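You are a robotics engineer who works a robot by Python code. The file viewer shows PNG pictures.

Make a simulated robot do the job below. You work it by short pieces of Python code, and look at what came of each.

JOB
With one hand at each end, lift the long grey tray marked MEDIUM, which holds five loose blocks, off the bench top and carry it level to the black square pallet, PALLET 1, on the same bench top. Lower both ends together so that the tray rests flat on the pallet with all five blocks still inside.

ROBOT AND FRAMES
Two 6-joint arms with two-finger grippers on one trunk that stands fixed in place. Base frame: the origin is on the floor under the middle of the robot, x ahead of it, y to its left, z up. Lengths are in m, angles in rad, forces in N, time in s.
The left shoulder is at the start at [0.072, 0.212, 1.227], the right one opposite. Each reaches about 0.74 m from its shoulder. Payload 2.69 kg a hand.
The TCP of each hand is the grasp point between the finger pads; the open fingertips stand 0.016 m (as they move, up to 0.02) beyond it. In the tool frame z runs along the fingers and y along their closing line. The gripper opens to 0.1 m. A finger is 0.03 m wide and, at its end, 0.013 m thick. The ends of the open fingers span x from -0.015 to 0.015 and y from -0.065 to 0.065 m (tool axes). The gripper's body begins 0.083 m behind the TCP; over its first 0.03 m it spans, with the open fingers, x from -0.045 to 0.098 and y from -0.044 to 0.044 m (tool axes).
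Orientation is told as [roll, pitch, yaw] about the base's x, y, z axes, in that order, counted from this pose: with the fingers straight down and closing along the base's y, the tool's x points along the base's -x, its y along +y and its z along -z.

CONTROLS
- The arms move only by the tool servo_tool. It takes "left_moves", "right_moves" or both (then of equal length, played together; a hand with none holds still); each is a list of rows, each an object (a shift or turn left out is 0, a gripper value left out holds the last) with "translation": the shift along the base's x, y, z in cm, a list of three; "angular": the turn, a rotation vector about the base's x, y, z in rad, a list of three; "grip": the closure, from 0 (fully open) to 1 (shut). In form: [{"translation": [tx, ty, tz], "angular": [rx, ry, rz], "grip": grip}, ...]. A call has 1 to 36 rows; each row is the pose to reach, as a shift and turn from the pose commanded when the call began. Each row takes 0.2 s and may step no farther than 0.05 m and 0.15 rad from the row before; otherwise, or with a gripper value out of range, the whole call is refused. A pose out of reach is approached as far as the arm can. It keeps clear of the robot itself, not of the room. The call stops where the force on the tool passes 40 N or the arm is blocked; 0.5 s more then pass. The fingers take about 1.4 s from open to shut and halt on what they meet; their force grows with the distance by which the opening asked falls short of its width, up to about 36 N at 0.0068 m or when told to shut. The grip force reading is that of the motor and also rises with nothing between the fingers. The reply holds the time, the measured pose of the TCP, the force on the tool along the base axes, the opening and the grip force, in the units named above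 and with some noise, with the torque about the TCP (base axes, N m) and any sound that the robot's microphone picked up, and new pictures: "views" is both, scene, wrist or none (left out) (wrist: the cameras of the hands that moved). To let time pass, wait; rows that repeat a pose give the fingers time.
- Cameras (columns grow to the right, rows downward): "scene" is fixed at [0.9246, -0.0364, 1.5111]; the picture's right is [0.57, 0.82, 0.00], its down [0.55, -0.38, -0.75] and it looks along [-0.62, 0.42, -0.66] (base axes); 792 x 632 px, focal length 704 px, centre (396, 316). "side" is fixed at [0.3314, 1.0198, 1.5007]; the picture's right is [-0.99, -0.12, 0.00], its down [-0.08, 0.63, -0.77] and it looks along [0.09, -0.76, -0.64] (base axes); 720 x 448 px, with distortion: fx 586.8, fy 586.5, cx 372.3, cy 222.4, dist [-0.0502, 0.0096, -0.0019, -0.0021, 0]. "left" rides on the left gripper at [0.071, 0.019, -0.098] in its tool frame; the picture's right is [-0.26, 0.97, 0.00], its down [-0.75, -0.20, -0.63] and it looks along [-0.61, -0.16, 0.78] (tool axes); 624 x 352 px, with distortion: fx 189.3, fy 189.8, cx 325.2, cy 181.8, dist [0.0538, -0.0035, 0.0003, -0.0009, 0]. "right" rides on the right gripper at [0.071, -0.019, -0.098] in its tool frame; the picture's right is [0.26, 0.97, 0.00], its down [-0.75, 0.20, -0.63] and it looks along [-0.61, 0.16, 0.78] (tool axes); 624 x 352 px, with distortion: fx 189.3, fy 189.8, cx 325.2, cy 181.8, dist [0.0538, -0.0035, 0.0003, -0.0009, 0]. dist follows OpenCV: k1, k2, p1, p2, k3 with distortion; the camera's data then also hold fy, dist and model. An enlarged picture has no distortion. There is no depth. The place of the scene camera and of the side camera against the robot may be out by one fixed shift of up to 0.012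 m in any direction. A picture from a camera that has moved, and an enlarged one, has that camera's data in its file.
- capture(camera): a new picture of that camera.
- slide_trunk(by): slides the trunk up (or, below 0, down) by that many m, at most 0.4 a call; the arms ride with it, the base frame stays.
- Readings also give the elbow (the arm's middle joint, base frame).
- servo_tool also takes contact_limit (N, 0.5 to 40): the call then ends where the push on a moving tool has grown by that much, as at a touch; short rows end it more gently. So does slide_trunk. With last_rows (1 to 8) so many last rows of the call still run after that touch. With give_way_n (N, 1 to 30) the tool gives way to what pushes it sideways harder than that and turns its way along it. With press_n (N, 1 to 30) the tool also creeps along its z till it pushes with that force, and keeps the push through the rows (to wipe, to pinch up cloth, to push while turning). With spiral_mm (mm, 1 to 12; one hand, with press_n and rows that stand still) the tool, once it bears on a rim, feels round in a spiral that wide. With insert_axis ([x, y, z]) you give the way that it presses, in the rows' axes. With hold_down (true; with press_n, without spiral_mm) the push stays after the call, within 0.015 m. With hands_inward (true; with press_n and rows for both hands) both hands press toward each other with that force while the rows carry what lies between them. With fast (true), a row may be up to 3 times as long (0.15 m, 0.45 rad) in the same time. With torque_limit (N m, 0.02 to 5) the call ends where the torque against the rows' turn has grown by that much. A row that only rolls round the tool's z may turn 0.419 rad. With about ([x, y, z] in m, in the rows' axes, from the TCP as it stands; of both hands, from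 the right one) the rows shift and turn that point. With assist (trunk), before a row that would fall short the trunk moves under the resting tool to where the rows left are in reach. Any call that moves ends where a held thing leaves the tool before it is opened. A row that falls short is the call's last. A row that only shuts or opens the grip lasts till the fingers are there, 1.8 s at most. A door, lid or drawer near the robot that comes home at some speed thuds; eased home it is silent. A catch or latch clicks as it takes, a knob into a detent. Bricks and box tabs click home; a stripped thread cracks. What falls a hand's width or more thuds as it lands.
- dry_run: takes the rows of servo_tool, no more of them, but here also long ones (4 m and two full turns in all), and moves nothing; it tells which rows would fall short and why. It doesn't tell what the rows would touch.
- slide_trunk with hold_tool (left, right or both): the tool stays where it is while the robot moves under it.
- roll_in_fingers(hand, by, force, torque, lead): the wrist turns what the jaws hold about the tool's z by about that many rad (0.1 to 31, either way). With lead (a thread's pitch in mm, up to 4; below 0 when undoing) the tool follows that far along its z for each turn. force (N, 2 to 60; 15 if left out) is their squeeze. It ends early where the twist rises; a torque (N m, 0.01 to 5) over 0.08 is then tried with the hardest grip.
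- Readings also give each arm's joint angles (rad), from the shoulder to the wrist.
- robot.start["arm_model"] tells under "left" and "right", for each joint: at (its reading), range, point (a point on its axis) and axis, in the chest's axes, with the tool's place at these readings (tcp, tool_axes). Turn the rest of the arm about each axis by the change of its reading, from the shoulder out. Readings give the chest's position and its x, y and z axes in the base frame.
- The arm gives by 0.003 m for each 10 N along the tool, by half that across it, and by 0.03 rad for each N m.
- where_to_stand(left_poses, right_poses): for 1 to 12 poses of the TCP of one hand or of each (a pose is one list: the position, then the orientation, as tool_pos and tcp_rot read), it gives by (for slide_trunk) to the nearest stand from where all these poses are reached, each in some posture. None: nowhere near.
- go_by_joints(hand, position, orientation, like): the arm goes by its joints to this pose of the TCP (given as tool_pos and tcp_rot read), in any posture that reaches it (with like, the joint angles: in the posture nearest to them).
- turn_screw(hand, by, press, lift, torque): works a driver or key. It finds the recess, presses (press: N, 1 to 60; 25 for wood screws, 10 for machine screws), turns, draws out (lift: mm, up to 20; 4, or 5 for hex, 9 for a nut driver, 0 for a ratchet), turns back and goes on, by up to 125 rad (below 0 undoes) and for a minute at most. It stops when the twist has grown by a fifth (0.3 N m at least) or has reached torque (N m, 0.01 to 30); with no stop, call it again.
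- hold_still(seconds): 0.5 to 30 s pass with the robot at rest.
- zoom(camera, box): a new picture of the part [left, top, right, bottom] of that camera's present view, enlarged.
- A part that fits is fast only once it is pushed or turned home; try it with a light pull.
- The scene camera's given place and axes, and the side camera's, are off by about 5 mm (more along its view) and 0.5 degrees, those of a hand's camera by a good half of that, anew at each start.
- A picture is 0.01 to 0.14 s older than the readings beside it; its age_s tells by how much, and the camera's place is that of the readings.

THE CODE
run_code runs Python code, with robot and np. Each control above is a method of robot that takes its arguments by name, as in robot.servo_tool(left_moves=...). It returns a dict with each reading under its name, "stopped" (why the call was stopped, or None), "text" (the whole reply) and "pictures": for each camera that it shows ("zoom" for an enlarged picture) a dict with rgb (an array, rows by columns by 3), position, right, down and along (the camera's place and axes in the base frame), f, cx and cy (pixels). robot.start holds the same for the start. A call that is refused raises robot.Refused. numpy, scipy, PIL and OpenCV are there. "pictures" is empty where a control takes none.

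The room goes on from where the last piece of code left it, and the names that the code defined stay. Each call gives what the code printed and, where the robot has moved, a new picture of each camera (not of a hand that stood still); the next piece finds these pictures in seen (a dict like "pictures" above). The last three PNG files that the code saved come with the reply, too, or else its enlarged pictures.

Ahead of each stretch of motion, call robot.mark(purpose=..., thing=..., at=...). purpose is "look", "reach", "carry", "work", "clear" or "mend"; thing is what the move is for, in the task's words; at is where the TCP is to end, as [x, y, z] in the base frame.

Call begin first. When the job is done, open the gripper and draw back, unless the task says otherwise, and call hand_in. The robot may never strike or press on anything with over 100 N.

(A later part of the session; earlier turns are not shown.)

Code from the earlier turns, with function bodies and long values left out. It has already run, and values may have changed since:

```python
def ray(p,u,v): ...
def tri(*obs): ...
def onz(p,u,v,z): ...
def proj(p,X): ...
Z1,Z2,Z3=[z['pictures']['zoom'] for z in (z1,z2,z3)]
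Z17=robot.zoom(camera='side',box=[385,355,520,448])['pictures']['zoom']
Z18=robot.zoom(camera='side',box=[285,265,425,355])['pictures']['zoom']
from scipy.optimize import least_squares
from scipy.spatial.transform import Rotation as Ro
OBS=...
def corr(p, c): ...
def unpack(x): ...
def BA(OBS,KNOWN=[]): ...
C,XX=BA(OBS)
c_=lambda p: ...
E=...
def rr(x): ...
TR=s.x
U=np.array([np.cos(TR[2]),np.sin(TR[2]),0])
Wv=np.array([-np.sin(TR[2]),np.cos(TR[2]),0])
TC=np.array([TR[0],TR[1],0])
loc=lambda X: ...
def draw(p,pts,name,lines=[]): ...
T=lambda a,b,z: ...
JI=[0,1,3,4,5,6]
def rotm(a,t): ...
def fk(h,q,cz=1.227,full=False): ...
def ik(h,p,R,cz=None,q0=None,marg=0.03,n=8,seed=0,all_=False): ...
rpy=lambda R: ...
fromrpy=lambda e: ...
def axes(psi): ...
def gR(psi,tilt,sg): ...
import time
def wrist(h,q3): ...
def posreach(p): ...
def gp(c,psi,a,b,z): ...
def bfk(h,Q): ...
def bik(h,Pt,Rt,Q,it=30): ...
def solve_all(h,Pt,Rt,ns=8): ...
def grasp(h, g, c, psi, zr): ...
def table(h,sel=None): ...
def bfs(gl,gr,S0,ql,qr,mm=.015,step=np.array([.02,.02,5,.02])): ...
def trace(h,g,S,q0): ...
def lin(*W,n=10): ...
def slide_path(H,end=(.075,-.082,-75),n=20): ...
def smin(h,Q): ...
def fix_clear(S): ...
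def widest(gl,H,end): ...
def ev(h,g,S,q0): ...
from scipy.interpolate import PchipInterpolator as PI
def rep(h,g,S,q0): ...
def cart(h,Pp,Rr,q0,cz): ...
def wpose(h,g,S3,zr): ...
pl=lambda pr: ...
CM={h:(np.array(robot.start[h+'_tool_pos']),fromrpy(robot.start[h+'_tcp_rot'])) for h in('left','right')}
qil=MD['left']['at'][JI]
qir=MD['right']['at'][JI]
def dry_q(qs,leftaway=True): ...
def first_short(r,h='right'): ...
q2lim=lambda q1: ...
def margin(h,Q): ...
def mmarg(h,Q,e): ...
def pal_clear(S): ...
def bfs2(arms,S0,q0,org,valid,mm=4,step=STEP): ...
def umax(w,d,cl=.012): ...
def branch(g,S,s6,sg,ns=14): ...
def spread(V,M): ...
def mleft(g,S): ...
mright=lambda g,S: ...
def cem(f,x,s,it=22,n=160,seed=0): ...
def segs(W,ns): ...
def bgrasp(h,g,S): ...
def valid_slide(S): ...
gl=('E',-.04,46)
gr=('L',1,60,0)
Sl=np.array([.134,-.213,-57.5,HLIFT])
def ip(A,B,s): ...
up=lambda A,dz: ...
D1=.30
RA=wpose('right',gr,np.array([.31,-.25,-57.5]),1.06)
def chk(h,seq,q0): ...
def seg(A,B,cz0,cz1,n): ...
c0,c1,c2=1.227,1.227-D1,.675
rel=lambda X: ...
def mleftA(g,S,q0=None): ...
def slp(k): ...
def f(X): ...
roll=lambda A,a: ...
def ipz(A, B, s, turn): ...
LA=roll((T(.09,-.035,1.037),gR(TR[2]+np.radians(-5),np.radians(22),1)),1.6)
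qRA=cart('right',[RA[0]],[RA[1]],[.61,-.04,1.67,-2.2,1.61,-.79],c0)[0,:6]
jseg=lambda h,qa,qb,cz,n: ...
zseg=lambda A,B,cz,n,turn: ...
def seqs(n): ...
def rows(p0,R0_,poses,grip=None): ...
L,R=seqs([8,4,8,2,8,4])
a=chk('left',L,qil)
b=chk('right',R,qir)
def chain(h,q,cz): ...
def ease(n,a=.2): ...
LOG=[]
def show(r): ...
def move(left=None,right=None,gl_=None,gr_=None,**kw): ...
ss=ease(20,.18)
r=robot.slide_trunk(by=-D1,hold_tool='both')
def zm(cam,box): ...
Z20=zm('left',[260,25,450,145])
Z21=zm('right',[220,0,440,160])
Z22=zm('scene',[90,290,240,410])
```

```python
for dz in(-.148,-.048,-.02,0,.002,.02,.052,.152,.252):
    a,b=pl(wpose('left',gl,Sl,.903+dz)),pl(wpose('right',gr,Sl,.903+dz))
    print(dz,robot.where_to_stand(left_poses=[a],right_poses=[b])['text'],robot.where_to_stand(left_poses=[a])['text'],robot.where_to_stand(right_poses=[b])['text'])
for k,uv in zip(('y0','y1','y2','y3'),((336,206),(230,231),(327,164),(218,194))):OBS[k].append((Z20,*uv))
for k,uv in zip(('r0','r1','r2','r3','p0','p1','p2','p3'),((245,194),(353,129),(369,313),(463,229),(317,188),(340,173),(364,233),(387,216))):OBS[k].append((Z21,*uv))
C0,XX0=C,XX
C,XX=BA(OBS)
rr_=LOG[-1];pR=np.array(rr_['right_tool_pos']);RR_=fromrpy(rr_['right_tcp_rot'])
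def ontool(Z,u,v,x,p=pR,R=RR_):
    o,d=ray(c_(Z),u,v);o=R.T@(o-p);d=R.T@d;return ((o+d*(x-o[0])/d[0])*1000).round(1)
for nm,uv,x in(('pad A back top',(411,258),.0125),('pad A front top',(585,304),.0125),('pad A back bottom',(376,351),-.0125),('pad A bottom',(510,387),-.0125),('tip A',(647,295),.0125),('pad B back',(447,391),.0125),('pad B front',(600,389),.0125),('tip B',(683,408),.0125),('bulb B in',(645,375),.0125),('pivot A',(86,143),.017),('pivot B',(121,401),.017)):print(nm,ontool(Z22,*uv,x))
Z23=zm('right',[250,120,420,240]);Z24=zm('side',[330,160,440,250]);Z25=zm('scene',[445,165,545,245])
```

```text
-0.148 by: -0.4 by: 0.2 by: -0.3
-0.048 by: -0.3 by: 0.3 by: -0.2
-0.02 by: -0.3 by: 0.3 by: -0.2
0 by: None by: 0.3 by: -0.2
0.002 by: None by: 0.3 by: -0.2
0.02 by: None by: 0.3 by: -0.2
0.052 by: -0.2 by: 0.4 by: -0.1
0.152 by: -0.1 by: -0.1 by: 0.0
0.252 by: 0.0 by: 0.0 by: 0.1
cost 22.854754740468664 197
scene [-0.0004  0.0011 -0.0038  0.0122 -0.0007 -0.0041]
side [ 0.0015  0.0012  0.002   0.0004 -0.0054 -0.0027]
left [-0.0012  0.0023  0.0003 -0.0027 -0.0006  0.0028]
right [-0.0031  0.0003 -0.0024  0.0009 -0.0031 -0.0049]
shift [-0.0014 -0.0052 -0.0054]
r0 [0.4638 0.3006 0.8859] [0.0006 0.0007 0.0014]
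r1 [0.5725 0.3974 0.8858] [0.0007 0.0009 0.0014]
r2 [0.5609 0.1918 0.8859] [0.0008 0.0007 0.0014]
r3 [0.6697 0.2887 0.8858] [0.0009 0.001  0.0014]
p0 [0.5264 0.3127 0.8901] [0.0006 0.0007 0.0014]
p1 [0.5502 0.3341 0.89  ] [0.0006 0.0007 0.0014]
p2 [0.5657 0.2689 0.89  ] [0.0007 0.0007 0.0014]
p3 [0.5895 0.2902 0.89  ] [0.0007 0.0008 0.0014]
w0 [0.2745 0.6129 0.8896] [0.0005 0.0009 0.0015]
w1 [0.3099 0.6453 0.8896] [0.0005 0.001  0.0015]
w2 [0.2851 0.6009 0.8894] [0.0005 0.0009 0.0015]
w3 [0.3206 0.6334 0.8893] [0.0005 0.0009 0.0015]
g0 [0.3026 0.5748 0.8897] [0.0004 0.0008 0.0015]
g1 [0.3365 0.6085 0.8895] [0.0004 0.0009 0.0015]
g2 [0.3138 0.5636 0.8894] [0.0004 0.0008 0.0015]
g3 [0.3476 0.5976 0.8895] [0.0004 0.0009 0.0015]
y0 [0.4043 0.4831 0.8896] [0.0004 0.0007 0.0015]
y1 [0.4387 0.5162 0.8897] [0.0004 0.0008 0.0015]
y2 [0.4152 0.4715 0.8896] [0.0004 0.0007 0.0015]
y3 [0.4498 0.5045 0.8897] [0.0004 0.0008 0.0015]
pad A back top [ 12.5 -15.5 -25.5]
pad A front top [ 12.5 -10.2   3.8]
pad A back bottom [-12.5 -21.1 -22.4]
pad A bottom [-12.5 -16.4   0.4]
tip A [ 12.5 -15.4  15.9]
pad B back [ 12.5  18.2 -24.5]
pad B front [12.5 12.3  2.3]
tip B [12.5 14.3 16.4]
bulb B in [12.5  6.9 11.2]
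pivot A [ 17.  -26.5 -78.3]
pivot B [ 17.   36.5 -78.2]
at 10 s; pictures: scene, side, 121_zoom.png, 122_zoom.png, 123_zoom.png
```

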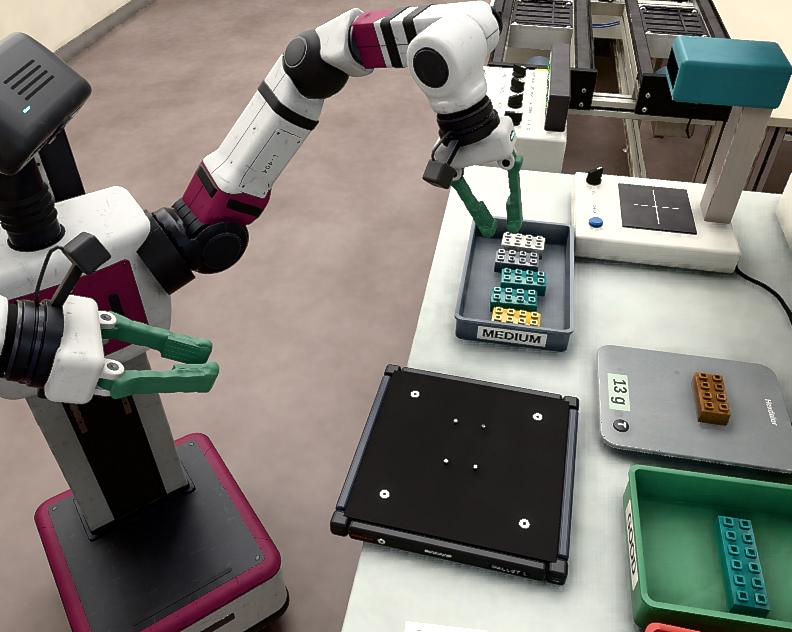

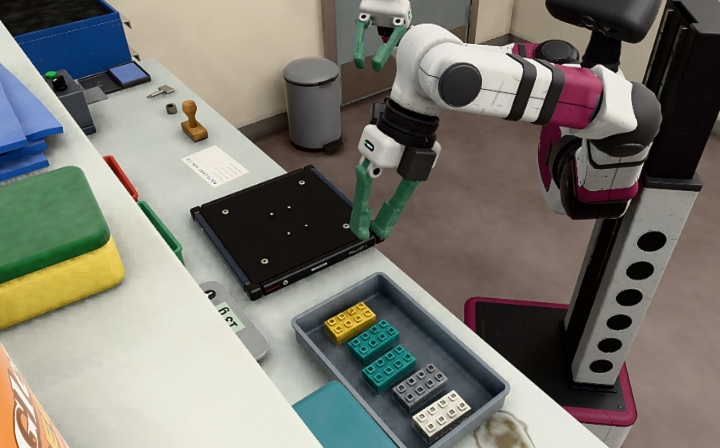

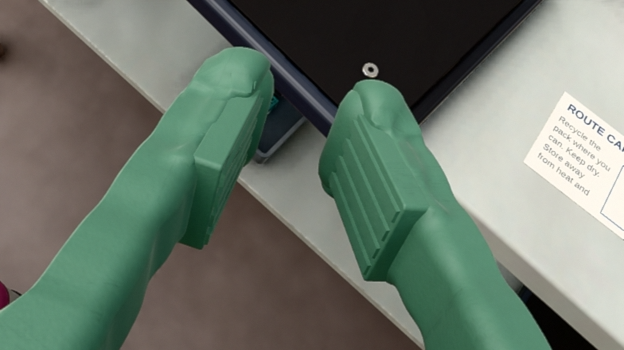

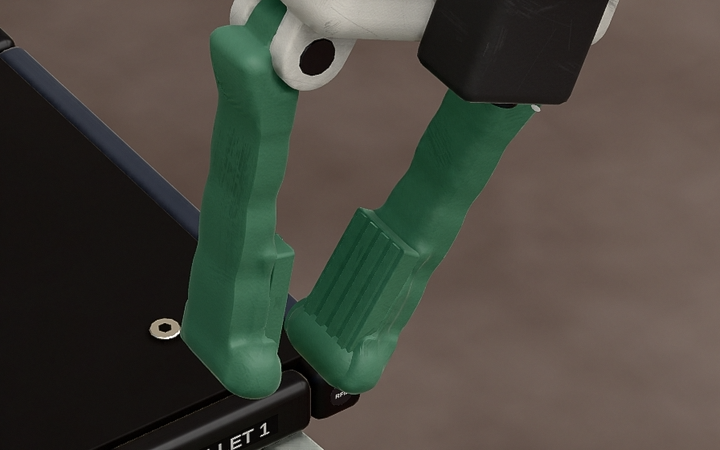

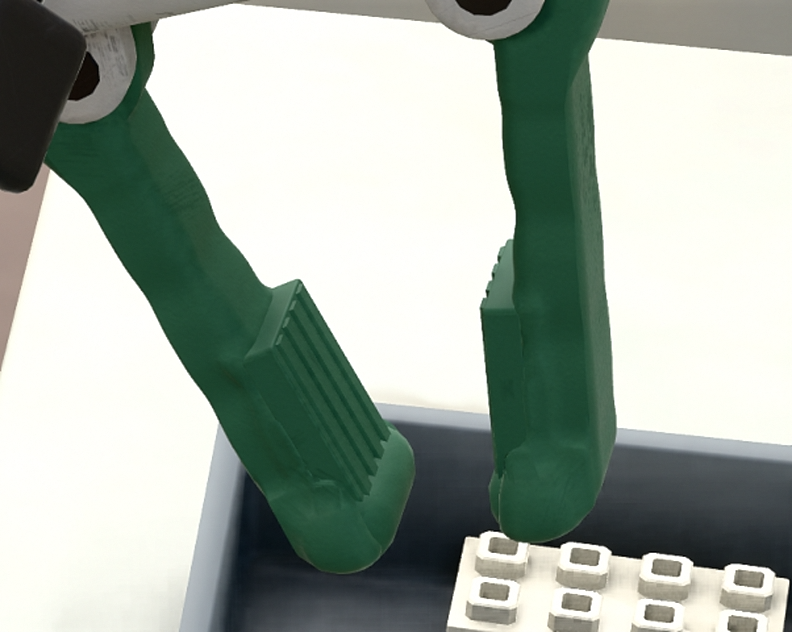

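```python
t0=time.time()
E=[e for e in E if e[1:3] not in((68,260),(700,235))]+[(Z20,115,162,'N'),(Z20,440,33,'N'),(Z20,485,70,'R'),(Z20,509,345,'R'),(Z20,93,200,'B'),(Z20,163,345,'B')]
s=least_squares(rr,TR,x_scale=.01,loss='soft_l1');print(s.x.round(4),s.fun.round(1));TR2=s.x
S0=np.r_[loc(np.r_[TR2[:2],0])[:2],np.degrees(TR2[2]-TR[2])];ZR=TR2[5];print('S0',S0,ZR)
def tloc(X,S=None):
    S=S0 if S is None else S;u,w=axes(TR[2]+np.radians(S[2]));d=X-(TC+S[0]*U+S[1]*Wv);return np.array([d@u,d@w,X[2]]).round(4)
print('inner',[tloc(onz(c_(Z20),*uv,ZR)) for uv in((125,175),(440,57),(465,85),(490,345))],[tloc(onz(c_(Z17),*uv,ZR)) for uv in((590,180),(260,435))])
print('white block far corners',[tloc(onz(c_(Z17),*uv,.8851)) for uv in((446,256),(247,393))])
PC=np.mean([XX[f'p{i}'] for i in range(4)],0);PL=loc(PC);PM=loc(np.mean([XX[f'r{i}'] for i in range(4)],0));print(PL,PM)
print('edge',[loc(onz(c_(Z),u,v,.863)) for Z,u,v in((Z1,150,0),(Z1,2,615),(Z17,720,120),(Z18,720,140))])
def pal_clear(S):
    r=np.radians(S[:,2]);k=np.radians(-3.5);d=S[:,:2]-PM[:2];A=[np.c_[np.cos(r),np.sin(r)],np.c_[-np.sin(r),np.cos(r)]];Bx=[np.tile([np.cos(k),np.sin(k)],(len(S),1)),np.tile([-np.sin(k),np.cos(k)],(len(S),1))]
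    dot=lambda a,b:abs((a*b).sum(1))
    return np.max([dot(d,n)-.127*dot(A[0],n)-.0775*dot(A[1],n)-.12*dot(Bx[0],n)-.12*dot(Bx[1],n) for n in A+Bx],0)
TIP=.012
def bgrasp(h,g,S):
    # g=(kind, place of the tip line along the wall, tilt, lean, depth of tip line under the rim[, wall offset outward])
    kind,o,t,ln,dp=g[:5];off=g[5] if len(g)>5 else 0;t=np.radians(t);ps=TR[2]+np.radians(S[:,2]);zz=np.zeros(len(S));ln=(np.radians(ln)+zz)[:,None]
    u=np.c_[np.cos(ps),np.sin(ps),zz];w=np.c_[-np.sin(ps),np.cos(ps),zz];c=TC+S[:,:1]*U+S[:,1:2]*Wv
    if kind=='E':p=c-(.1235+off)*u+o*w;z=np.sin(t)*w;y=u;inw=1
    else:p=c+o*u+(.0738+off)*w;z=-np.sin(t)*u;y=w;inw=-1
    p[:,2]=-dp-S[:,3];z=z+[0,0,-np.cos(t)];z,y=z*np.cos(ln)+inw*y*np.sin(ln),y*np.cos(ln)-inw*z*np.sin(ln)
    return p-TIP*z,np.stack([np.cross(y,z),y,z],2)
ws=np.arange(-.17,-.221,-.01);ds=np.arange(-76,-49,2);B3=np.array([[umax(w,d,.011),w,d] for w in ws for d in ds]);print(ws)
for gr_ in(('L',.076,55,12,.017),('L',.07,60,12,.016),('L',.082,48,12,.017)):
    for H in(-.17,-.19,-.21,-.23):
        m_=mright(gr_,np.c_[B3,np.full(len(B3),H)])[1].reshape(len(ws),-1);print(gr_,H,[(round(m.max()),ds[m>10].min().item() if (m>10).any() else None) for m in m_])
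for t in(42,46,50):
  for ll in(0,7,14):
    for H in(-.2,-.215,-.23,-.245):
        path=lin(np.r_[S0,H],[.018,-.065,-20,H],[.045,-.12,-42,H],[.085,-.155,-58,H],[.122,-.19,-64,H],n=3);m_=mleftA(('E',-.033,t,ll,.017),path,[.6,2.3,.9,-1.2,1.7,-.2])[1]
        if m_.min()>3:print(t,ll,H,m_.round())
```

```text
[ 0.3599  0.5558 -0.7817  0.2545  0.1557  0.903 ] [ 0.5  1.6 -0.6  0.1  0.3  0.3  0.1 -0.8 -0.6  0.4 -0.2  2.7 -1.5  0.5 -0.  -0.7 -0.5  0.   0.3 -0.2  0.5  0.3 -0.8 -0.2  0.2 -0.6 -0.3  0.7]
S0 [ 0.0028     -0.0015     -0.02463088] 0.9029810195835114
inner [array([0.1207, 0.0568, 0.903 ]), array([ 0.1211, -0.0663,  0.903 ]), array([ 0.1114, -0.0722,  0.903 ]), array([ 0.0187, -0.0705,  0.903 ])] [array([-0.1225, -0.0612,  0.903 ]), array([-0.1224,  0.0491,  0.903 ])]
white block far corners [array([-0.1088, -0.0275,  0.8851]), array([-0.1058,  0.0365,  0.8851])]
[ 0.3225 -0.0425  0.89  ] [ 0.3335 -0.0412  0.8858]
edge [array([-0.2578, -0.1312,  0.863 ]), array([ 0.1871, -0.13  ,  0.863 ]), array([-0.1135, -0.129 ,  0.863 ]), array([ 0.0802, -0.1287,  0.863 ])]
[-0.17 -0.18 -0.19 -0.2  -0.21 -0.22]
('L', 0.076, 55, 12, 0.017) -0.17 [(-17, None), (-7, None), (2, None), (12, -62), (22, -68), (32, -70)]
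('L', 0.076, 55, 12, 0.017) -0.19 [(-18, None), (-9, None), (0, None), (9, None), (19, -68), (30, -72)]
('L', 0.076, 55, 12, 0.017) -0.21 [(-12, None), (-11, None), (-3, None), (6, None), (16, -68), (26, -72)]
('L', 0.076, 55, 12, 0.017) -0.23 [(-19, None), (-16, None), (-8, None), (2, None), (11, -66), (21, -72)]
('L', 0.07, 60, 12, 0.016) -0.17 [(-13, None), (-4, None), (5, None), (15, -64), (24, -68), (35, -70)]
('L', 0.07, 60, 12, 0.016) -0.19 [(-14, None), (-5, None), (5, None), (14, -66), (25, -70), (35, -72)]
('L', 0.07, 60, 12, 0.016) -0.21 [(-15, None), (-6, None), (3, None), (12, -66), (22, -70), (32, -74)]
('L', 0.07, 60, 12, 0.016) -0.23 [(-10, None), (-9, None), (-1, None), (8, None), (18, -70), (28, -74)]
('L', 0.082, 48, 12, 0.017) -0.17 [(-22, None), (-17, None), (-8, None), (1, None), (11, -62), (21, -68)]
('L', 0.082, 48, 12, 0.017) -0.19 [(-14, None), (-16, None), (-11, None), (-2, None), (8, None), (17, -68)]
('L', 0.082, 48, 12, 0.017) -0.21 [(-20, None), (-20, None), (-16, None), (-5, None), (2, None), (12, -66)]
('L', 0.082, 48, 12, 0.017) -0.23 [(-22, None), (-1, None), (-11, None), (-12, None), (-5, None), (4, None)]
42 0 -0.23 [26. 24. 22. 20. 17. 13. 11. 11. 11. 11. 18. 24. 30.]
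42 7 -0.215 [ 9.  7.  6.  5.  8.  9.  5.  5.  4.  3. 12. 19. 25.]
46 0 -0.23 [15.  9.  6.  5.  7. 10. 14. 18. 18. 18. 23. 24. 26.]
46 0 -0.245 [28. 26. 23. 21. 17. 13.  9.  9.  9.  9. 15. 22. 28.]
50 0 -0.245 [19. 14. 11. 10. 13. 18. 17. 16. 16. 16. 22. 24. 26.]
at 10 s; pictures: none, as the robot has not moved
```

```python
t0=time.time()
SP=np.array([[PL[0]-.005,PL[1]-.002,d,H] for d in np.arange(-74,-52,1.) for H in(0,.03,.06)])
grs={l:('L',.076,55,l,.017) for l in(-8,0,8)};mrp={l:ev('right',g,SP,[1.4,-.1,.8,-2.4,1.2,-.4])[1] for l,g in grs.items()}
B3=np.array([[umax(w,d,.012),w,d] for w in(-.21,) for d in np.arange(-72,-49,2)])
for t in(30,34,38,42,46):
    tt=np.radians(t);bt=max(-.066+.017*np.tan(tt)+.011/np.cos(tt),-.046)
    o=[]
    for ll in(-8,0):
        ml=mleftA(('E',bt,t,ll,.017),SP)[1]
        for l in grs:m_=np.minimum(ml,mrp[l]);o.append(f'{ll}/{l}:{m_.max():.0f}@{SP[m_.argmax(),2]:.0f},{SP[m_.argmax(),3]}')
    print(t,round(bt,4),' '.join(o))
    for ll in(-5,0):
      best=None
      for H in np.arange(-.15,-.26,-.005):
        path=lin(np.r_[S0,H],[.018,-.065,-20,H],[.045,-.12,-42,H],[.085,-.165,-56,H],[.132,-.21,-62,H],n=3);m_=mleftA(('E',bt,t,ll,.017),path,[.6,2.3,.9,-1.2,1.7,-.2])[1]
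        if best is None or m_.min()>best[1].min():best=(H,m_)
      print('     ',ll,best[0].round(3),best[1].round(),'right',[mright(grs[l],np.c_[B3,np.full(len(B3),best[0])])[1][[3,5,7]].round() for l in(0,8)])
```

```text
30 -0.0435 -8/-8:1@-58,0.06 -8/0:-5@-62,0.06 -8/8:-14@-67,0.06 0/-8:3@-58,0.06 0/0:-5@-62,0.06 0/8:-19@-67,0.06
      -5 -0.215 [12. 13. 13. 13. 12. 11. 10.  9. 10. 14. 18. 24. 32.] right [array([-5.,  1.,  5.]), array([ 8., 11., 11.])]
      0 -0.195 [19. 11.  6.  1.  0. -1. -4. -5. -3.  1.  4. 10. 17.] right [array([-4.,  2.,  8.]), array([ 9., 13., 16.])]
34 -0.0413 -8/-8:9@-60,0.06 -8/0:3@-64,0.03 -8/8:-4@-67,0.06 0/-8:9@-60,0.06 0/0:2@-63,0.06 0/8:-9@-67,0.06
      -5 -0.22 [19. 19. 19. 19. 17. 15. 13. 16. 18. 22. 24. 29. 36.] right [array([-5.,  0.,  4.]), array([ 7.,  9., 10.])]
      0 -0.21 [20. 19. 14.  9.  9.  8.  5.  4.  5.  8. 12. 18. 25.] right [array([-5.,  1.,  6.]), array([ 8., 11., 13.])]
38 -0.0388 -8/-8:14@-62,0.06 -8/0:8@-66,0.03 -8/8:2@-69,0.03 0/-8:13@-62,0.03 0/0:6@-65,0.03 0/8:-1@-67,0.06
      -5 -0.225 [25. 25. 22. 17. 18. 19. 17. 20. 22. 26. 27. 31. 37.] right [array([-6., -0.,  4.]), array([6., 8., 8.])]
      0 -0.22 [24. 22. 18. 14. 15. 12. 10. 13. 14. 17. 19. 24. 30.] right [array([-5.,  0.,  4.]), array([ 7.,  9., 10.])]
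42 -0.0359 -8/-8:19@-64,0.03 -8/0:12@-67,0.03 -8/8:5@-70,0.03 0/-8:16@-64,0.03 0/0:9@-66,0.03 0/8:2@-69,0.03
      -5 -0.235 [29. 28. 25. 21. 22. 20. 18. 21. 24. 27. 29. 32. 35.] right [array([-8., -3.,  0.]), array([4., 5., 4.])]
      0 -0.23 [26. 24. 20. 17. 17. 14. 11. 14. 17. 20. 27. 29. 32.] right [array([-7., -2.,  2.]), array([6., 7., 6.])]
46 -0.0326 -8/-8:21@-65,0.03 -8/0:15@-68,0.03 -8/8:8@-71,0.03 0/-8:19@-64,0.03 0/0:12@-67,0.03 0/8:4@-70,0.03
      -5 -0.245 [30. 28. 26. 24. 24. 22. 19. 22. 25. 26. 28. 31. 34.] right [array([-10.,  -6.,  -3.]), array([ 1.,  1., -0.])]
      0 -0.24 [26. 24. 22. 20. 19. 15. 12. 15. 17. 21. 26. 28. 30.] right [array([-9., -4., -2.]), array([2., 3., 2.])]
at 10 s; pictures: none, as the robot has not moved
```

```python
gl=('E',-.039,38,-3,.017);GR=lambda l:('L',.079,57,l,.012);HLIFT=-.222;c1=.9266;c2=ZR+HLIFT;D2=c1-c2
for w in(-.205,-.21,-.215):
    S=np.array([[umax(w,d,.012),w,d,HLIFT] for d in(-68,-65,-62,-59,-56)]);print(w,S[:,0].round(3),mleftA(gl,S)[1].round(),[mright(GR(l),S)[1].round() for l in(5,9)])
for l in(-6,-3,0):
    m_=np.minimum(mleftA(gl,SP)[1],ev('right',GR(l),SP,[1.4,-.1,.8,-2.4,1.2,-.4])[1]);print(l,SP[m_.argmax()],m_.max())
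Sl=np.array([.136,-.213,-62,HLIFT])
LG=wpose('left',gl,S0,ZR);LPRE=wpose('left',('E',-.052,48,-3,-.028),S0,ZR)
RG=wpose('right',GR(8),Sl,ZR);RBp=wpose('right',GR(8),np.array([.205,-.275,-60]),ZR+.055)
qL=np.array(LOG[-1]['left_joint angles'])[JI];qR=np.array(LOG[-1]['right_joint angles'])[JI]
L=zseg(CM['left'],up(LPRE,D2),c1,8,-1.6)+seg(LPRE,LG,c2,c2,5);R=seg(CM['right'],RBp,c1,c1,8)+seg(RBp,RBp,c1,c2,5)
print(np.c_[chk('left',L,qL)[:,:7],chk('right',R,qR)[:,:7]].round(2))
rel=lambda X,cz0:[up(A,cz0-cz) for A,cz in X]
print(robot.dry_run(left_moves=rows(*CM['left'],rel(L,c1)),right_moves=rows(*CM['right'],rel(R,c1)))['text'],loc(LPRE[0]),loc(RBp[0]),loc(RG[0]),D2)
```

```text
-0.205 [0.13  0.131 0.132 0.132 0.133] [35. 35. 35. 30. 24.] [array([2., 6., 8., 9., 8.]), array([ 8., 11., 12., 11.,  9.])]
-0.21 [0.132 0.133 0.134 0.135 0.136] [35. 35. 35. 29. 23.] [array([ 5., 10., 13., 14., 14.]), array([12., 15., 16., 16., 14.])]
-0.215 [0.134 0.136 0.137 0.138 0.139] [36. 36. 34. 28. 23.] [array([ 9., 15., 18., 19., 19.]), array([16., 20., 22., 22., 20.])]
-6 [  0.3175  -0.0445 -62.       0.06  ] 14.019379453338042
-3 [  0.3175  -0.0445 -63.       0.06  ] 11.63933634129393
0 [  0.3175  -0.0445 -64.       0.06  ] 8.644276514750148
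[[ 0.01  2.44  1.1  -0.94  1.53 -1.03 29.91  1.46  0.24  1.42 -1.86  1.74 -0.19 70.74]
 [ 0.15  2.4   1.1  -1.06  1.59 -0.83 37.94  1.42  0.2   1.49 -1.88  1.76 -0.15 73.37]
 [ 0.28  2.36  1.09 -1.18  1.65 -0.65 43.01  1.39  0.16  1.56 -1.9   1.78 -0.12 75.75]
 [ 0.4   2.33  1.06 -1.29  1.71 -0.5  42.02  1.35  0.12  1.62 -1.93  1.8  -0.09 77.89]
 [ 0.51  2.32  1.03 -1.39  1.75 -0.35 38.81  1.31  0.07  1.68 -1.96  1.83 -0.06 79.82]
 [ 0.59  2.32  0.98 -1.47  1.77 -0.22 36.68  1.27  0.01  1.73 -2.    1.86 -0.05 75.56]
 [ 0.65  2.33  0.91 -1.53  1.77 -0.11 35.45  1.23 -0.04  1.78 -2.04  1.89 -0.04 51.68]
 [ 0.67  2.35  0.83 -1.56  1.75  0.   30.66  1.18 -0.11  1.83 -2.09  1.93 -0.04 30.62]
 [ 0.66  2.34  0.82 -1.56  1.77 -0.   29.76  1.36 -0.02  1.73 -1.98  1.88  0.05 62.48]
 [ 0.64  2.33  0.81 -1.56  1.78 -0.01 28.78  1.53  0.06  1.59 -1.9   1.84  0.09 76.94]
 [ 0.62  2.32  0.79 -1.56  1.8  -0.01 27.72  1.68  0.13  1.42 -1.83  1.81  0.09 70.85]
 [ 0.6   2.3   0.78 -1.55  1.81 -0.02 26.58  1.84  0.19  1.22 -1.78  1.8   0.04 62.61]
 [ 0.58  2.29  0.77 -1.55  1.82 -0.03 25.35  2.01  0.24  0.96 -1.75  1.79 -0.05 48.29]]
every row is in reach [-0.1201 -0.0624  0.939 ] [ 0.3148 -0.3143  0.9525] [ 0.2444 -0.2561  0.8975] 0.24561898041648855
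at 10 s; pictures: scene, side
```

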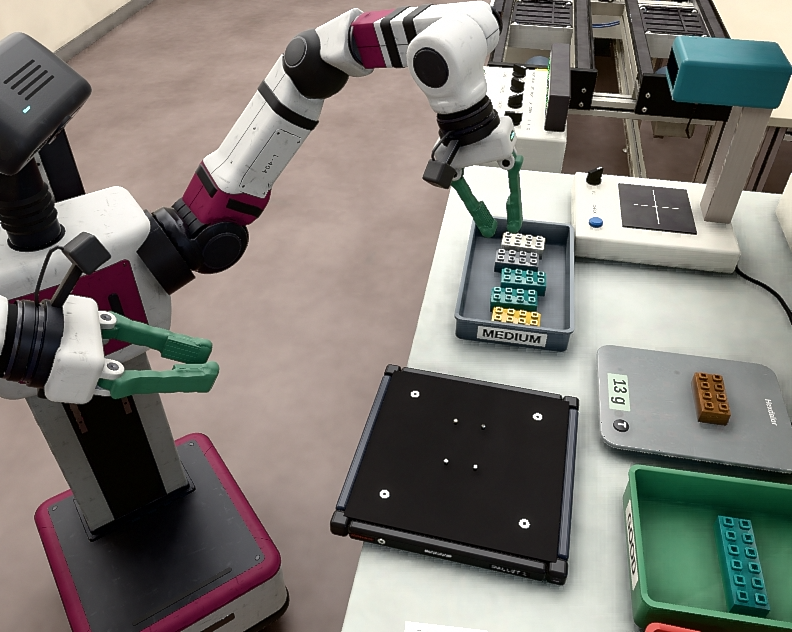

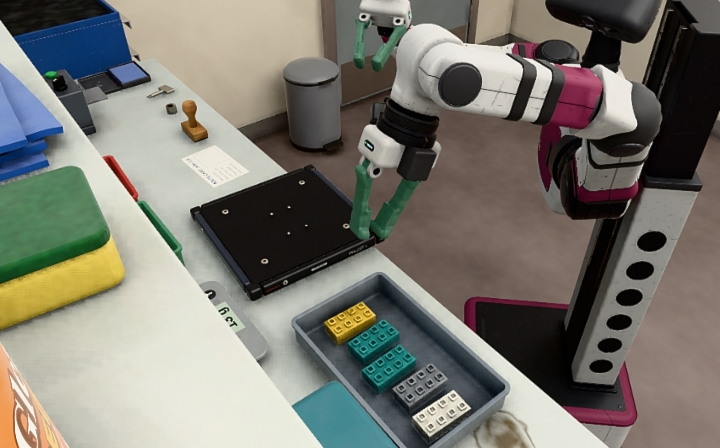

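```python
ss=ease(15,.18)
robot.mark(purpose='reach',thing='the far end of the grey MEDIUM tray',at=list(map(float,LG[0])))
A,B=CM['left'],CM['right']
r=move([ipz(A,up(LPRE,D2),s,-1.6) for s in ss],[ip(B,RBp,s) for s in ss])
if r['stopped'] is None and np.linalg.norm(np.array(r['left_tool_pos'])-CM['left'][0])<.006:
    r=robot.slide_trunk(by=-float(D2),hold_tool='right');CM['left']=LPRE;show(r)
    Z26=zm('left',[215,85,435,225]);Z27=zm('side',[420,340,580,448]);Z28=zm('scene',[440,170,570,270])
```

```text
t 13.1 stopped None chest [0.0003, 0.0004, 0.9266]
left loc [-0.1214 -0.0612  1.1823] err mm [-0.1  1.7 -2.3] rot [-0.005  0.001  0.   ] F [0.4, -0.1, 0.1] M [0.02, 0.03, 0.01] gap 0.0155 0.0 q [0.679, 2.349, 0.0, 0.831, -1.562, 1.754, 0.005]
right loc [ 0.3154 -0.3167  0.9531] err mm [-1.2 -2.1  0.6] rot [ 0.002 -0.003  0.002] F [0.2, 0.5, -0.1] M [0.01, -0.01, -0.01] gap 0.0156 0.1 q [1.18, -0.103, 0.0, 1.848, -2.08, 1.932, -0.038]
["left joints allow a turn about the tool's z of: [2.967, -2.967]", "right joints allow a turn about the tool's z of: [2.967, -2.967]"]
t 17.2 stopped None chest [0.0003, -0.0009, 0.6819]
left loc [-0.1199 -0.0612  0.9372] err mm [ 0.9  0.7 -1.8] rot [-0.002  0.    -0.001] F [-0.2, -0.7, 0.4] M [-0.01, 0.0, 0.0] gap 0.0155 0.0 q [0.682, 2.351, 0.0, 0.834, -1.564, 1.756, 0.007]
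right loc [ 0.3152 -0.3164  0.9536] err mm [-1.2 -1.7  1.1] rot [ 0.002 -0.002  0.002] F [0.0, -0.3, -0.1] M [0.0, -0.02, 0.02] gap 0.0156 0.1 q [2.005, 0.243, 0.0, 0.979, -1.74, 1.792, -0.042]
at 17 s; pictures: scene, right, left, side, 130_zoom.png, 131_zoom.png, 132_zoom.png
```

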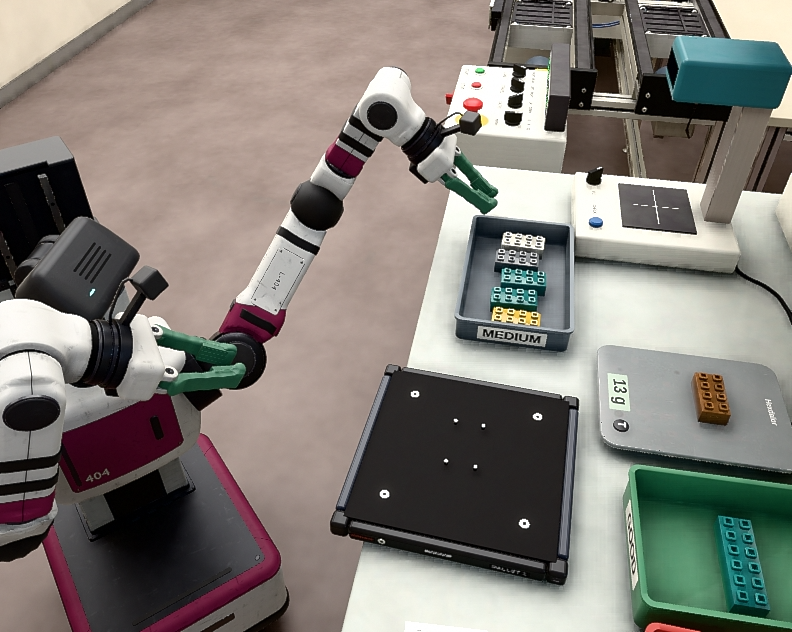

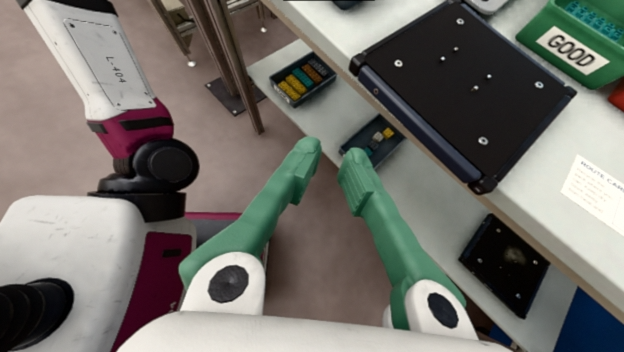

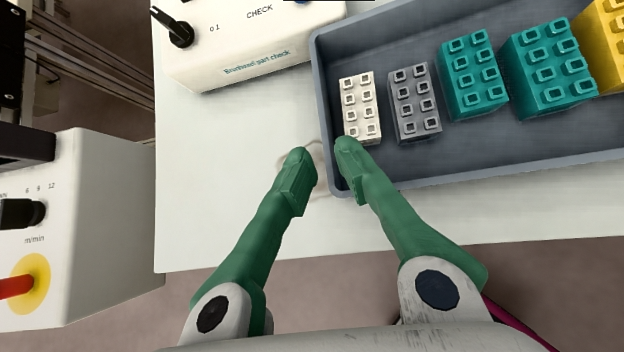

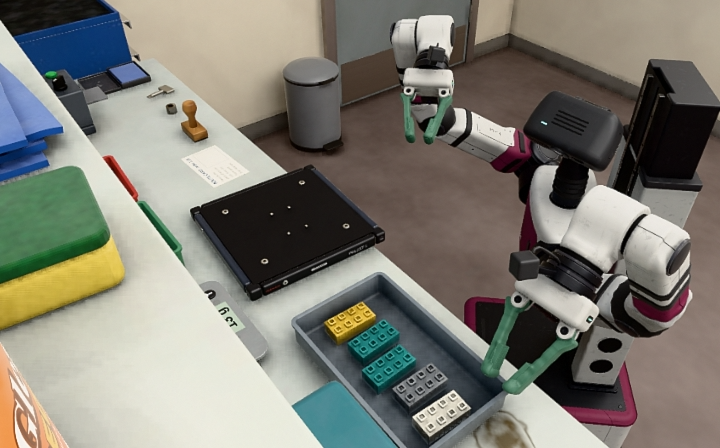

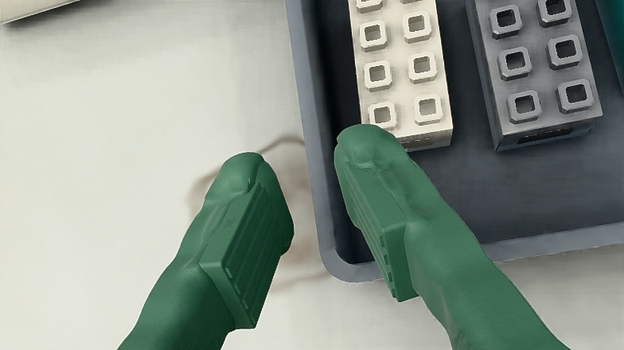

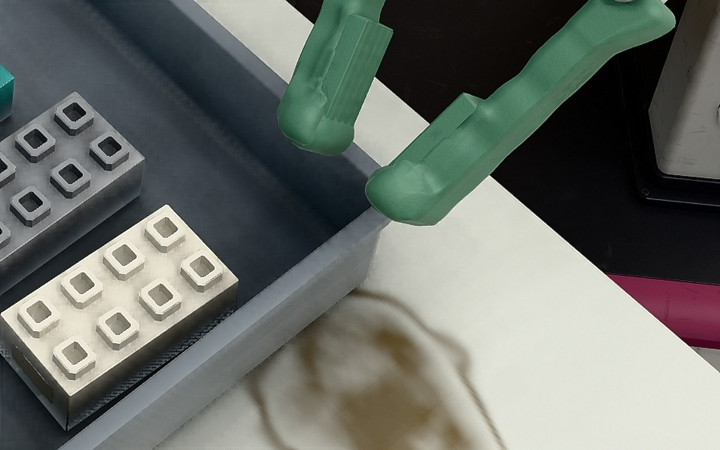

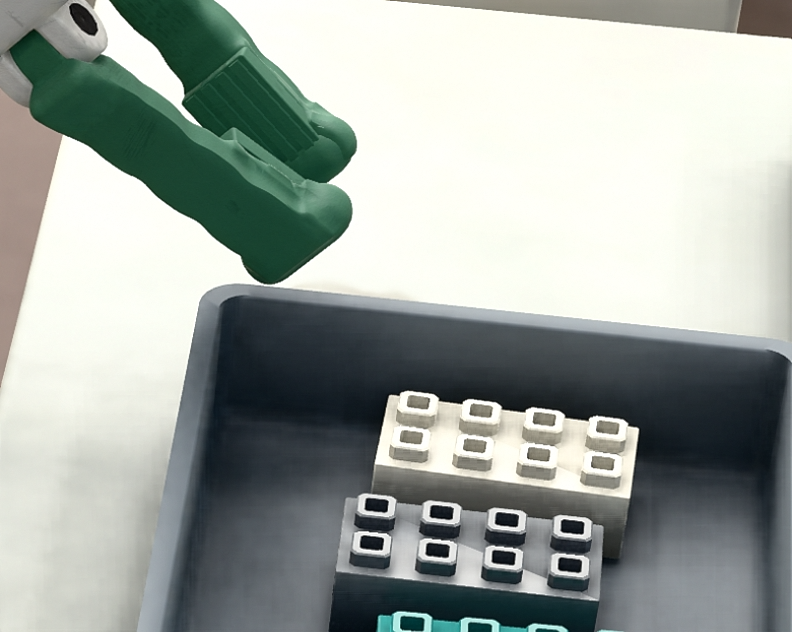

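```python
print([proj(c_(Z26),XX[k]).round() for k in('w0','w2','g0','g2')])
for k,uv in zip(('w0','w2','g0','g2'),((383,113),(428,106),(524,104),(576,94))):OBS[k].append((Z26,*uv))
C1,XX1=C,XX;C2,XX2=BA(OBS)
for CC in(C1,C2):
    print([tloc(onz(corr(Z26,CC),*uv,ZR)) for uv in((321,250),(336,245),(286,0),(302,0),(550,236),(550,255))])
r=LOG[-1];pL=np.array(r['left_tool_pos']);RL=fromrpy(r['left_tcp_rot']);print('tip',tloc(pL+TIP*RL[:,2]))
def tips(p,R,g):return[p+R@[x,s*(g/2+.0065),TIP] for x in(-.0085,.0085) for s in(-1,1)]
for Z,n in((Z26,'a.png'),(Z27,'b.png'),(Z28,'c.png')):draw(Z,tips(pL,RL,.0155)+tips(*LG,.0155),n)
```

```text
[array([388., 111.]), array([434., 104.]), array([533., 100.]), array([584.,  89.])]
cost 28.80056431867116 205
scene [ 0.0002  0.0022 -0.0058  0.0121 -0.0023 -0.0054]
side [ 0.0029  0.0018  0.0004  0.0013 -0.0072 -0.0038]
left [-0.0003  0.0025  0.0009 -0.001  -0.0012 -0.0016]
right [-0.0028  0.0001 -0.0004  0.0002 -0.0024 -0.007 ]
shift [-0.0015 -0.0033 -0.0071]
r0 [0.4645 0.3013 0.8835] [0.0005 0.0006 0.001 ]
r1 [0.5732 0.3986 0.8835] [0.0006 0.0007 0.001 ]
r2 [0.5621 0.1926 0.8836] [0.0006 0.0006 0.001 ]
r3 [0.6708 0.2899 0.8834] [0.0007 0.0008 0.001 ]
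p0 [0.5272 0.3137 0.8877] [0.0005 0.0006 0.001 ]
p1 [0.551  0.3351 0.8876] [0.0005 0.0006 0.001 ]
p2 [0.5667 0.2698 0.8877] [0.0006 0.0006 0.001 ]
p3 [0.5905 0.2912 0.8877] [0.0006 0.0006 0.001 ]
w0 [0.2739 0.6142 0.8869] [0.0004 0.0007 0.0009]
w1 [0.3092 0.6468 0.8868] [0.0004 0.0007 0.0009]
w2 [0.2845 0.6023 0.8866] [0.0004 0.0006 0.0009]
w3 [0.32   0.6349 0.8865] [0.0004 0.0007 0.0009]
g0 [0.302  0.5761 0.8868] [0.0003 0.0006 0.0009]
g1 [0.336  0.6099 0.8867] [0.0004 0.0007 0.0009]
g2 [0.3132 0.5648 0.8866] [0.0003 0.0006 0.0009]
g3 [0.3472 0.5989 0.8867] [0.0004 0.0007 0.0009]
y0 [0.4042 0.4842 0.8869] [0.0003 0.0006 0.0009]
y1 [0.4387 0.5175 0.887 ] [0.0004 0.0006 0.0009]
y2 [0.4153 0.4725 0.8869] [0.0004 0.0006 0.0009]
y3 [0.4499 0.5058 0.887 ] [0.0004 0.0006 0.0009]
[array([-0.1289, -0.0662,  0.903 ]), array([-0.1239, -0.0654,  0.903 ]), array([-0.1285,  0.0232,  0.903 ]), array([-0.123 ,  0.0214,  0.903 ]), array([-0.0614, -0.0734,  0.903 ]), array([-0.0625, -0.0788,  0.903 ])]
[array([-0.128 , -0.0662,  0.903 ]), array([-0.123 , -0.0654,  0.903 ]), array([-0.128 ,  0.0228,  0.903 ]), array([-0.1224,  0.0212,  0.903 ]), array([-0.0608, -0.0731,  0.903 ]), array([-0.0619, -0.0786,  0.903 ])]
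tip [-0.1233 -0.0508  0.9292]
at 17 s; pictures: a.png, b.png, c.png
```

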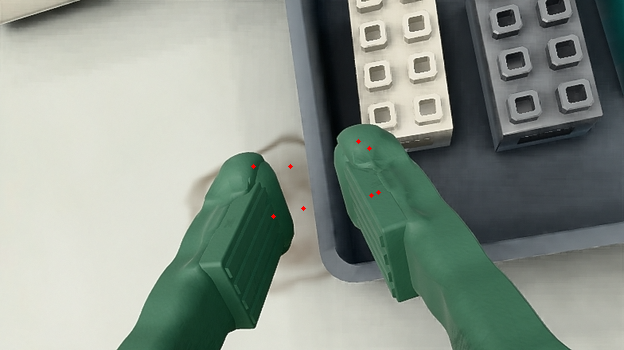

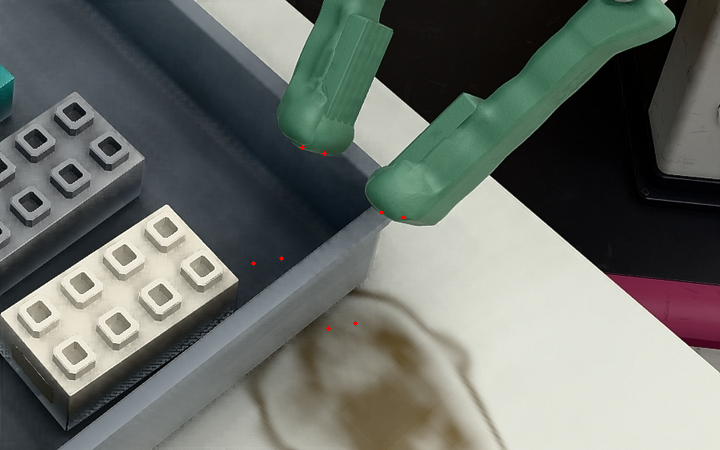

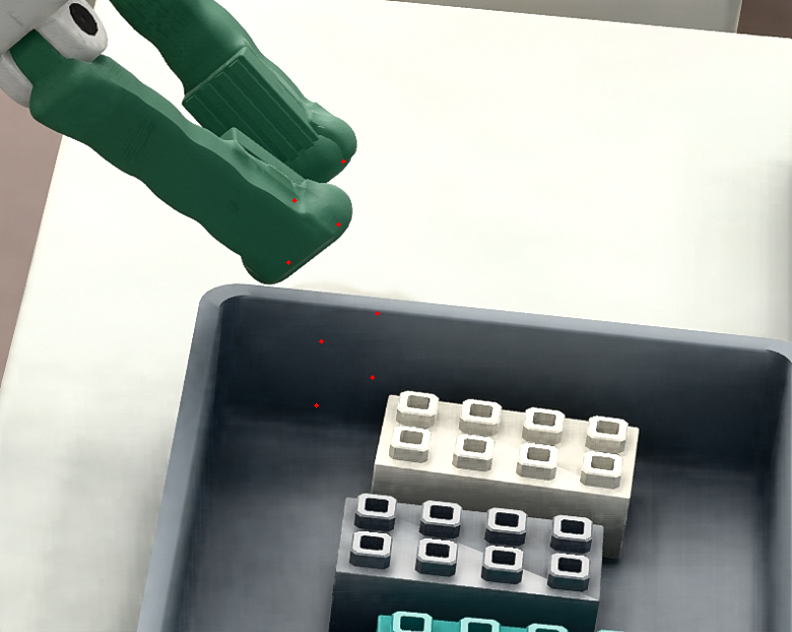

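```python
C,XX=C2,XX2
E+=[(Z26,321,250,'F'),(Z26,286,0,'F'),(Z26,550,254,'R')]
s=least_squares(rr,TR2,x_scale=.01,loss='soft_l1');print(s.x.round(4),s.fun.round(1));TR2=s.x
S0=np.r_[loc(np.r_[TR2[:2],0])[:2],np.degrees(TR2[2]-TR[2])];ZR=TR2[5];print('S0',S0,ZR);ZB=ZR-.04
PC=np.mean([XX[f'p{i}'] for i in range(4)],0);PL=loc(PC);PM=loc(np.mean([XX[f'r{i}'] for i in range(4)],0));print(PL,PM)
print([tloc(onz(c_(Z26),*uv,ZR)) for uv in((321,250),(336,245),(286,0),(302,0),(550,236),(550,255))],tloc(onz(c_(Z26),453,130,ZR-.018)))
print('edge',[loc(onz(c_(Z),u,v,ZB)) for Z,u,v in((Z1,150,0),(Z1,2,615),(Z17,720,120),(Z18,720,140))])
for a,b in(((324,210),(305,117)),((330,143),(393,193))):
    X,e=tri((c_(Z28),*a),(c_(Z27),*b));print('bulb end in tool',(RL.T@(X-pL)*1000).round(1),e)
c2=.6819;HLIFT=c2-ZR;print(HLIFT)
gl=('E',-.039,38,-3,.017,.0003);Sl=np.array([.136,-.212,-62,HLIFT])
def f(X):
    n=len(X);F=np.vstack([slp(k)(np.linspace(0,1,17)[1:-1]) for k in X]);F=np.c_[F,np.full(len(F),HLIFT)]
    m=mleftA(gl,F)[1].reshape(n,-1);c=np.minimum(pal_clear(F),fix_clear(F)+.016).reshape(n,-1)*1000
    K_=np.concatenate([np.zeros((n,1,3)),X.reshape(n,3,3),np.tile(Sl[:3],(n,1,1))],1)*[1,1,.003]
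    return -(np.exp(-np.maximum(m,-20)/6)).sum(1)-np.exp(-c/10).sum(1)-60*(np.diff(K_,2,axis=1)**2).sum((1,2))
def slp(k):return PI(np.linspace(0,1,5),np.vstack([S0,np.reshape(k,(3,3)),Sl[:3]]))
for g_ in(('E',-.039,38,-3,.017,.0003),('E',-.04,36.5,-4,.017,.0003)):
    gl=g_;v,x=cem(f,np.array([[.02,-.06,-20],[.04,-.125,-40],[.085,-.17,-55]]).ravel(),[.006,.01,3]*3,it=25);SLP=slp(x);print(v,x.round(3))
    F=np.c_[SLP(np.linspace(0,1,17)),np.full(17,HLIFT)];print(mleftA(gl,F)[1].round(),pal_clear(F).round(3))
```

```text
[ 0.3595  0.5569 -0.7791  0.2553  0.1565  0.9002] [ 0.1  1.3 -0.5  0.1  0.4  0.2  0.3 -0.7 -0.5  0.5 -0.5  2.4 -1.6  0.2 -0.4 -0.9 -0.6 -0.1  0.2 -0.3  0.3  0.1 -0.6 -0.1  0.6 -0.3  0.2  1.1 -0.  -0.2  0.3]
S0 [ 0.0017     -0.0009      0.12667613] 0.9002082249842155
[ 0.3224 -0.0412  0.8877] [ 0.3335 -0.0399  0.8835]
[array([-0.1276, -0.0661,  0.9002]), array([-0.1225, -0.0652,  0.9002]), array([-0.1275,  0.0246,  0.9002]), array([-0.1217,  0.0229,  0.9002]), array([-0.0592, -0.0733,  0.9002]), array([-0.0603, -0.0789,  0.9002])] [-0.0781 -0.0291  0.8822]
edge [array([-0.2592, -0.1313,  0.8602]), array([ 0.1867, -0.1293,  0.8602]), array([-0.1148, -0.129 ,  0.8602]), array([ 0.0797, -0.1284,  0.8602])]
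bulb end in tool [ 8.5 16.5  6.9] [0.0003, 0.0003]
bulb end in tool [  7.9 -15.7   7.9] [0.0001, 0.0001]
-0.21830822498421554
-1.6884219367319826 [  0.018  -0.057 -20.715   0.038  -0.117 -41.609   0.081  -0.167 -58.298]
[27. 24. 22. 20. 19. 18. 16. 14. 14. 14. 14. 17. 19. 20. 22. 26. 31.] [0.082 0.08  0.069 0.059 0.05  0.042 0.035 0.029 0.023 0.024 0.034 0.038 0.037 0.033 0.028 0.021 0.013]
-1.6248580398299461 [  0.017  -0.058 -20.      0.037  -0.118 -41.373   0.08   -0.167 -58.202]
[24. 24. 23. 21. 19. 18. 16. 15. 14. 14. 15. 17. 19. 20. 23. 28. 34.] [0.082 0.08  0.07  0.06  0.051 0.042 0.035 0.029 0.023 0.024 0.034 0.038 0.037 0.034 0.028 0.021 0.013]
at 17 s; pictures: none, as the robot has not moved
```

```python
gl=('E',-.039,38,-3,.017,.0003);SLP=slp([0.018,-0.057,-20.7,0.038,-0.117,-41.6,0.081,-0.167,-58.3])
LG=wpose('left',gl,S0,ZR);A=CM['left']
robot.mark(purpose='reach',thing='the far end of the grey MEDIUM tray',at=list(map(float,LG[0])))
r=move([ip(A,LG,s) for s in ease(7,.25)],contact_limit=8)
if r['stopped'] is None:r=move([LG],gl_=1.0)
Z29=zm('left',[215,85,435,225]);Z30=zm('side',[420,340,580,448]);Z31=zm('scene',[440,170,570,270])
```

```text
t 19.8 stopped None chest [0.0003, -0.0009, 0.682]
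left loc [-0.1219 -0.0474  0.8912] err mm [-0.3  0.5 -1.5] rot [-0.003 -0.007  0.001] F [0.8, 0.1, 0.0] M [-0.01, -0.01, -0.01] gap 0.0155 0.1 q [0.642, 2.264, 0.0, 0.806, -1.606, 1.84, -0.007]
right loc [ 0.3151 -0.3163  0.9531] err mm [-1.2 -1.6  0.6] rot [ 0.002 -0.002  0.   ] F [-0.7, 0.2, 0.1] M [0.04, -0.01, 0.01] gap 0.0156 0.1 q [2.004, 0.243, 0.0, 0.984, -1.74, 1.792, -0.04]
["left joints allow a turn about the tool's z of: [2.967, -2.967]"]
t 21.0 stopped None chest [0.0003, -0.0009, 0.682]
left loc [-0.1207 -0.0463  0.8902] err mm [ 1.4  0.4 -2.5] rot [-0.001 -0.005 -0.001] F [0.3, 0.0, 0.3] M [0.01, 0.05, -0.03] gap 0.0032 32.9 q [0.632, 2.269, 0.0, 0.798, -1.595, 1.836, -0.012]
right loc [ 0.3151 -0.3163  0.9531] err mm [-1.2 -1.6  0.6] rot [ 0.002 -0.002  0.   ] F [-0.2, 0.6, 0.6] M [0.05, 0.0, 0.01] gap 0.0156 0.1 q [2.004, 0.241, 0.0, 0.984, -1.74, 1.792, -0.04]
["left joints allow a turn about the tool's z of: [2.967, -2.967]"]
at 21 s; pictures: scene, left, side, 138_zoom.png, 139_zoom.png, 140_zoom.png
```

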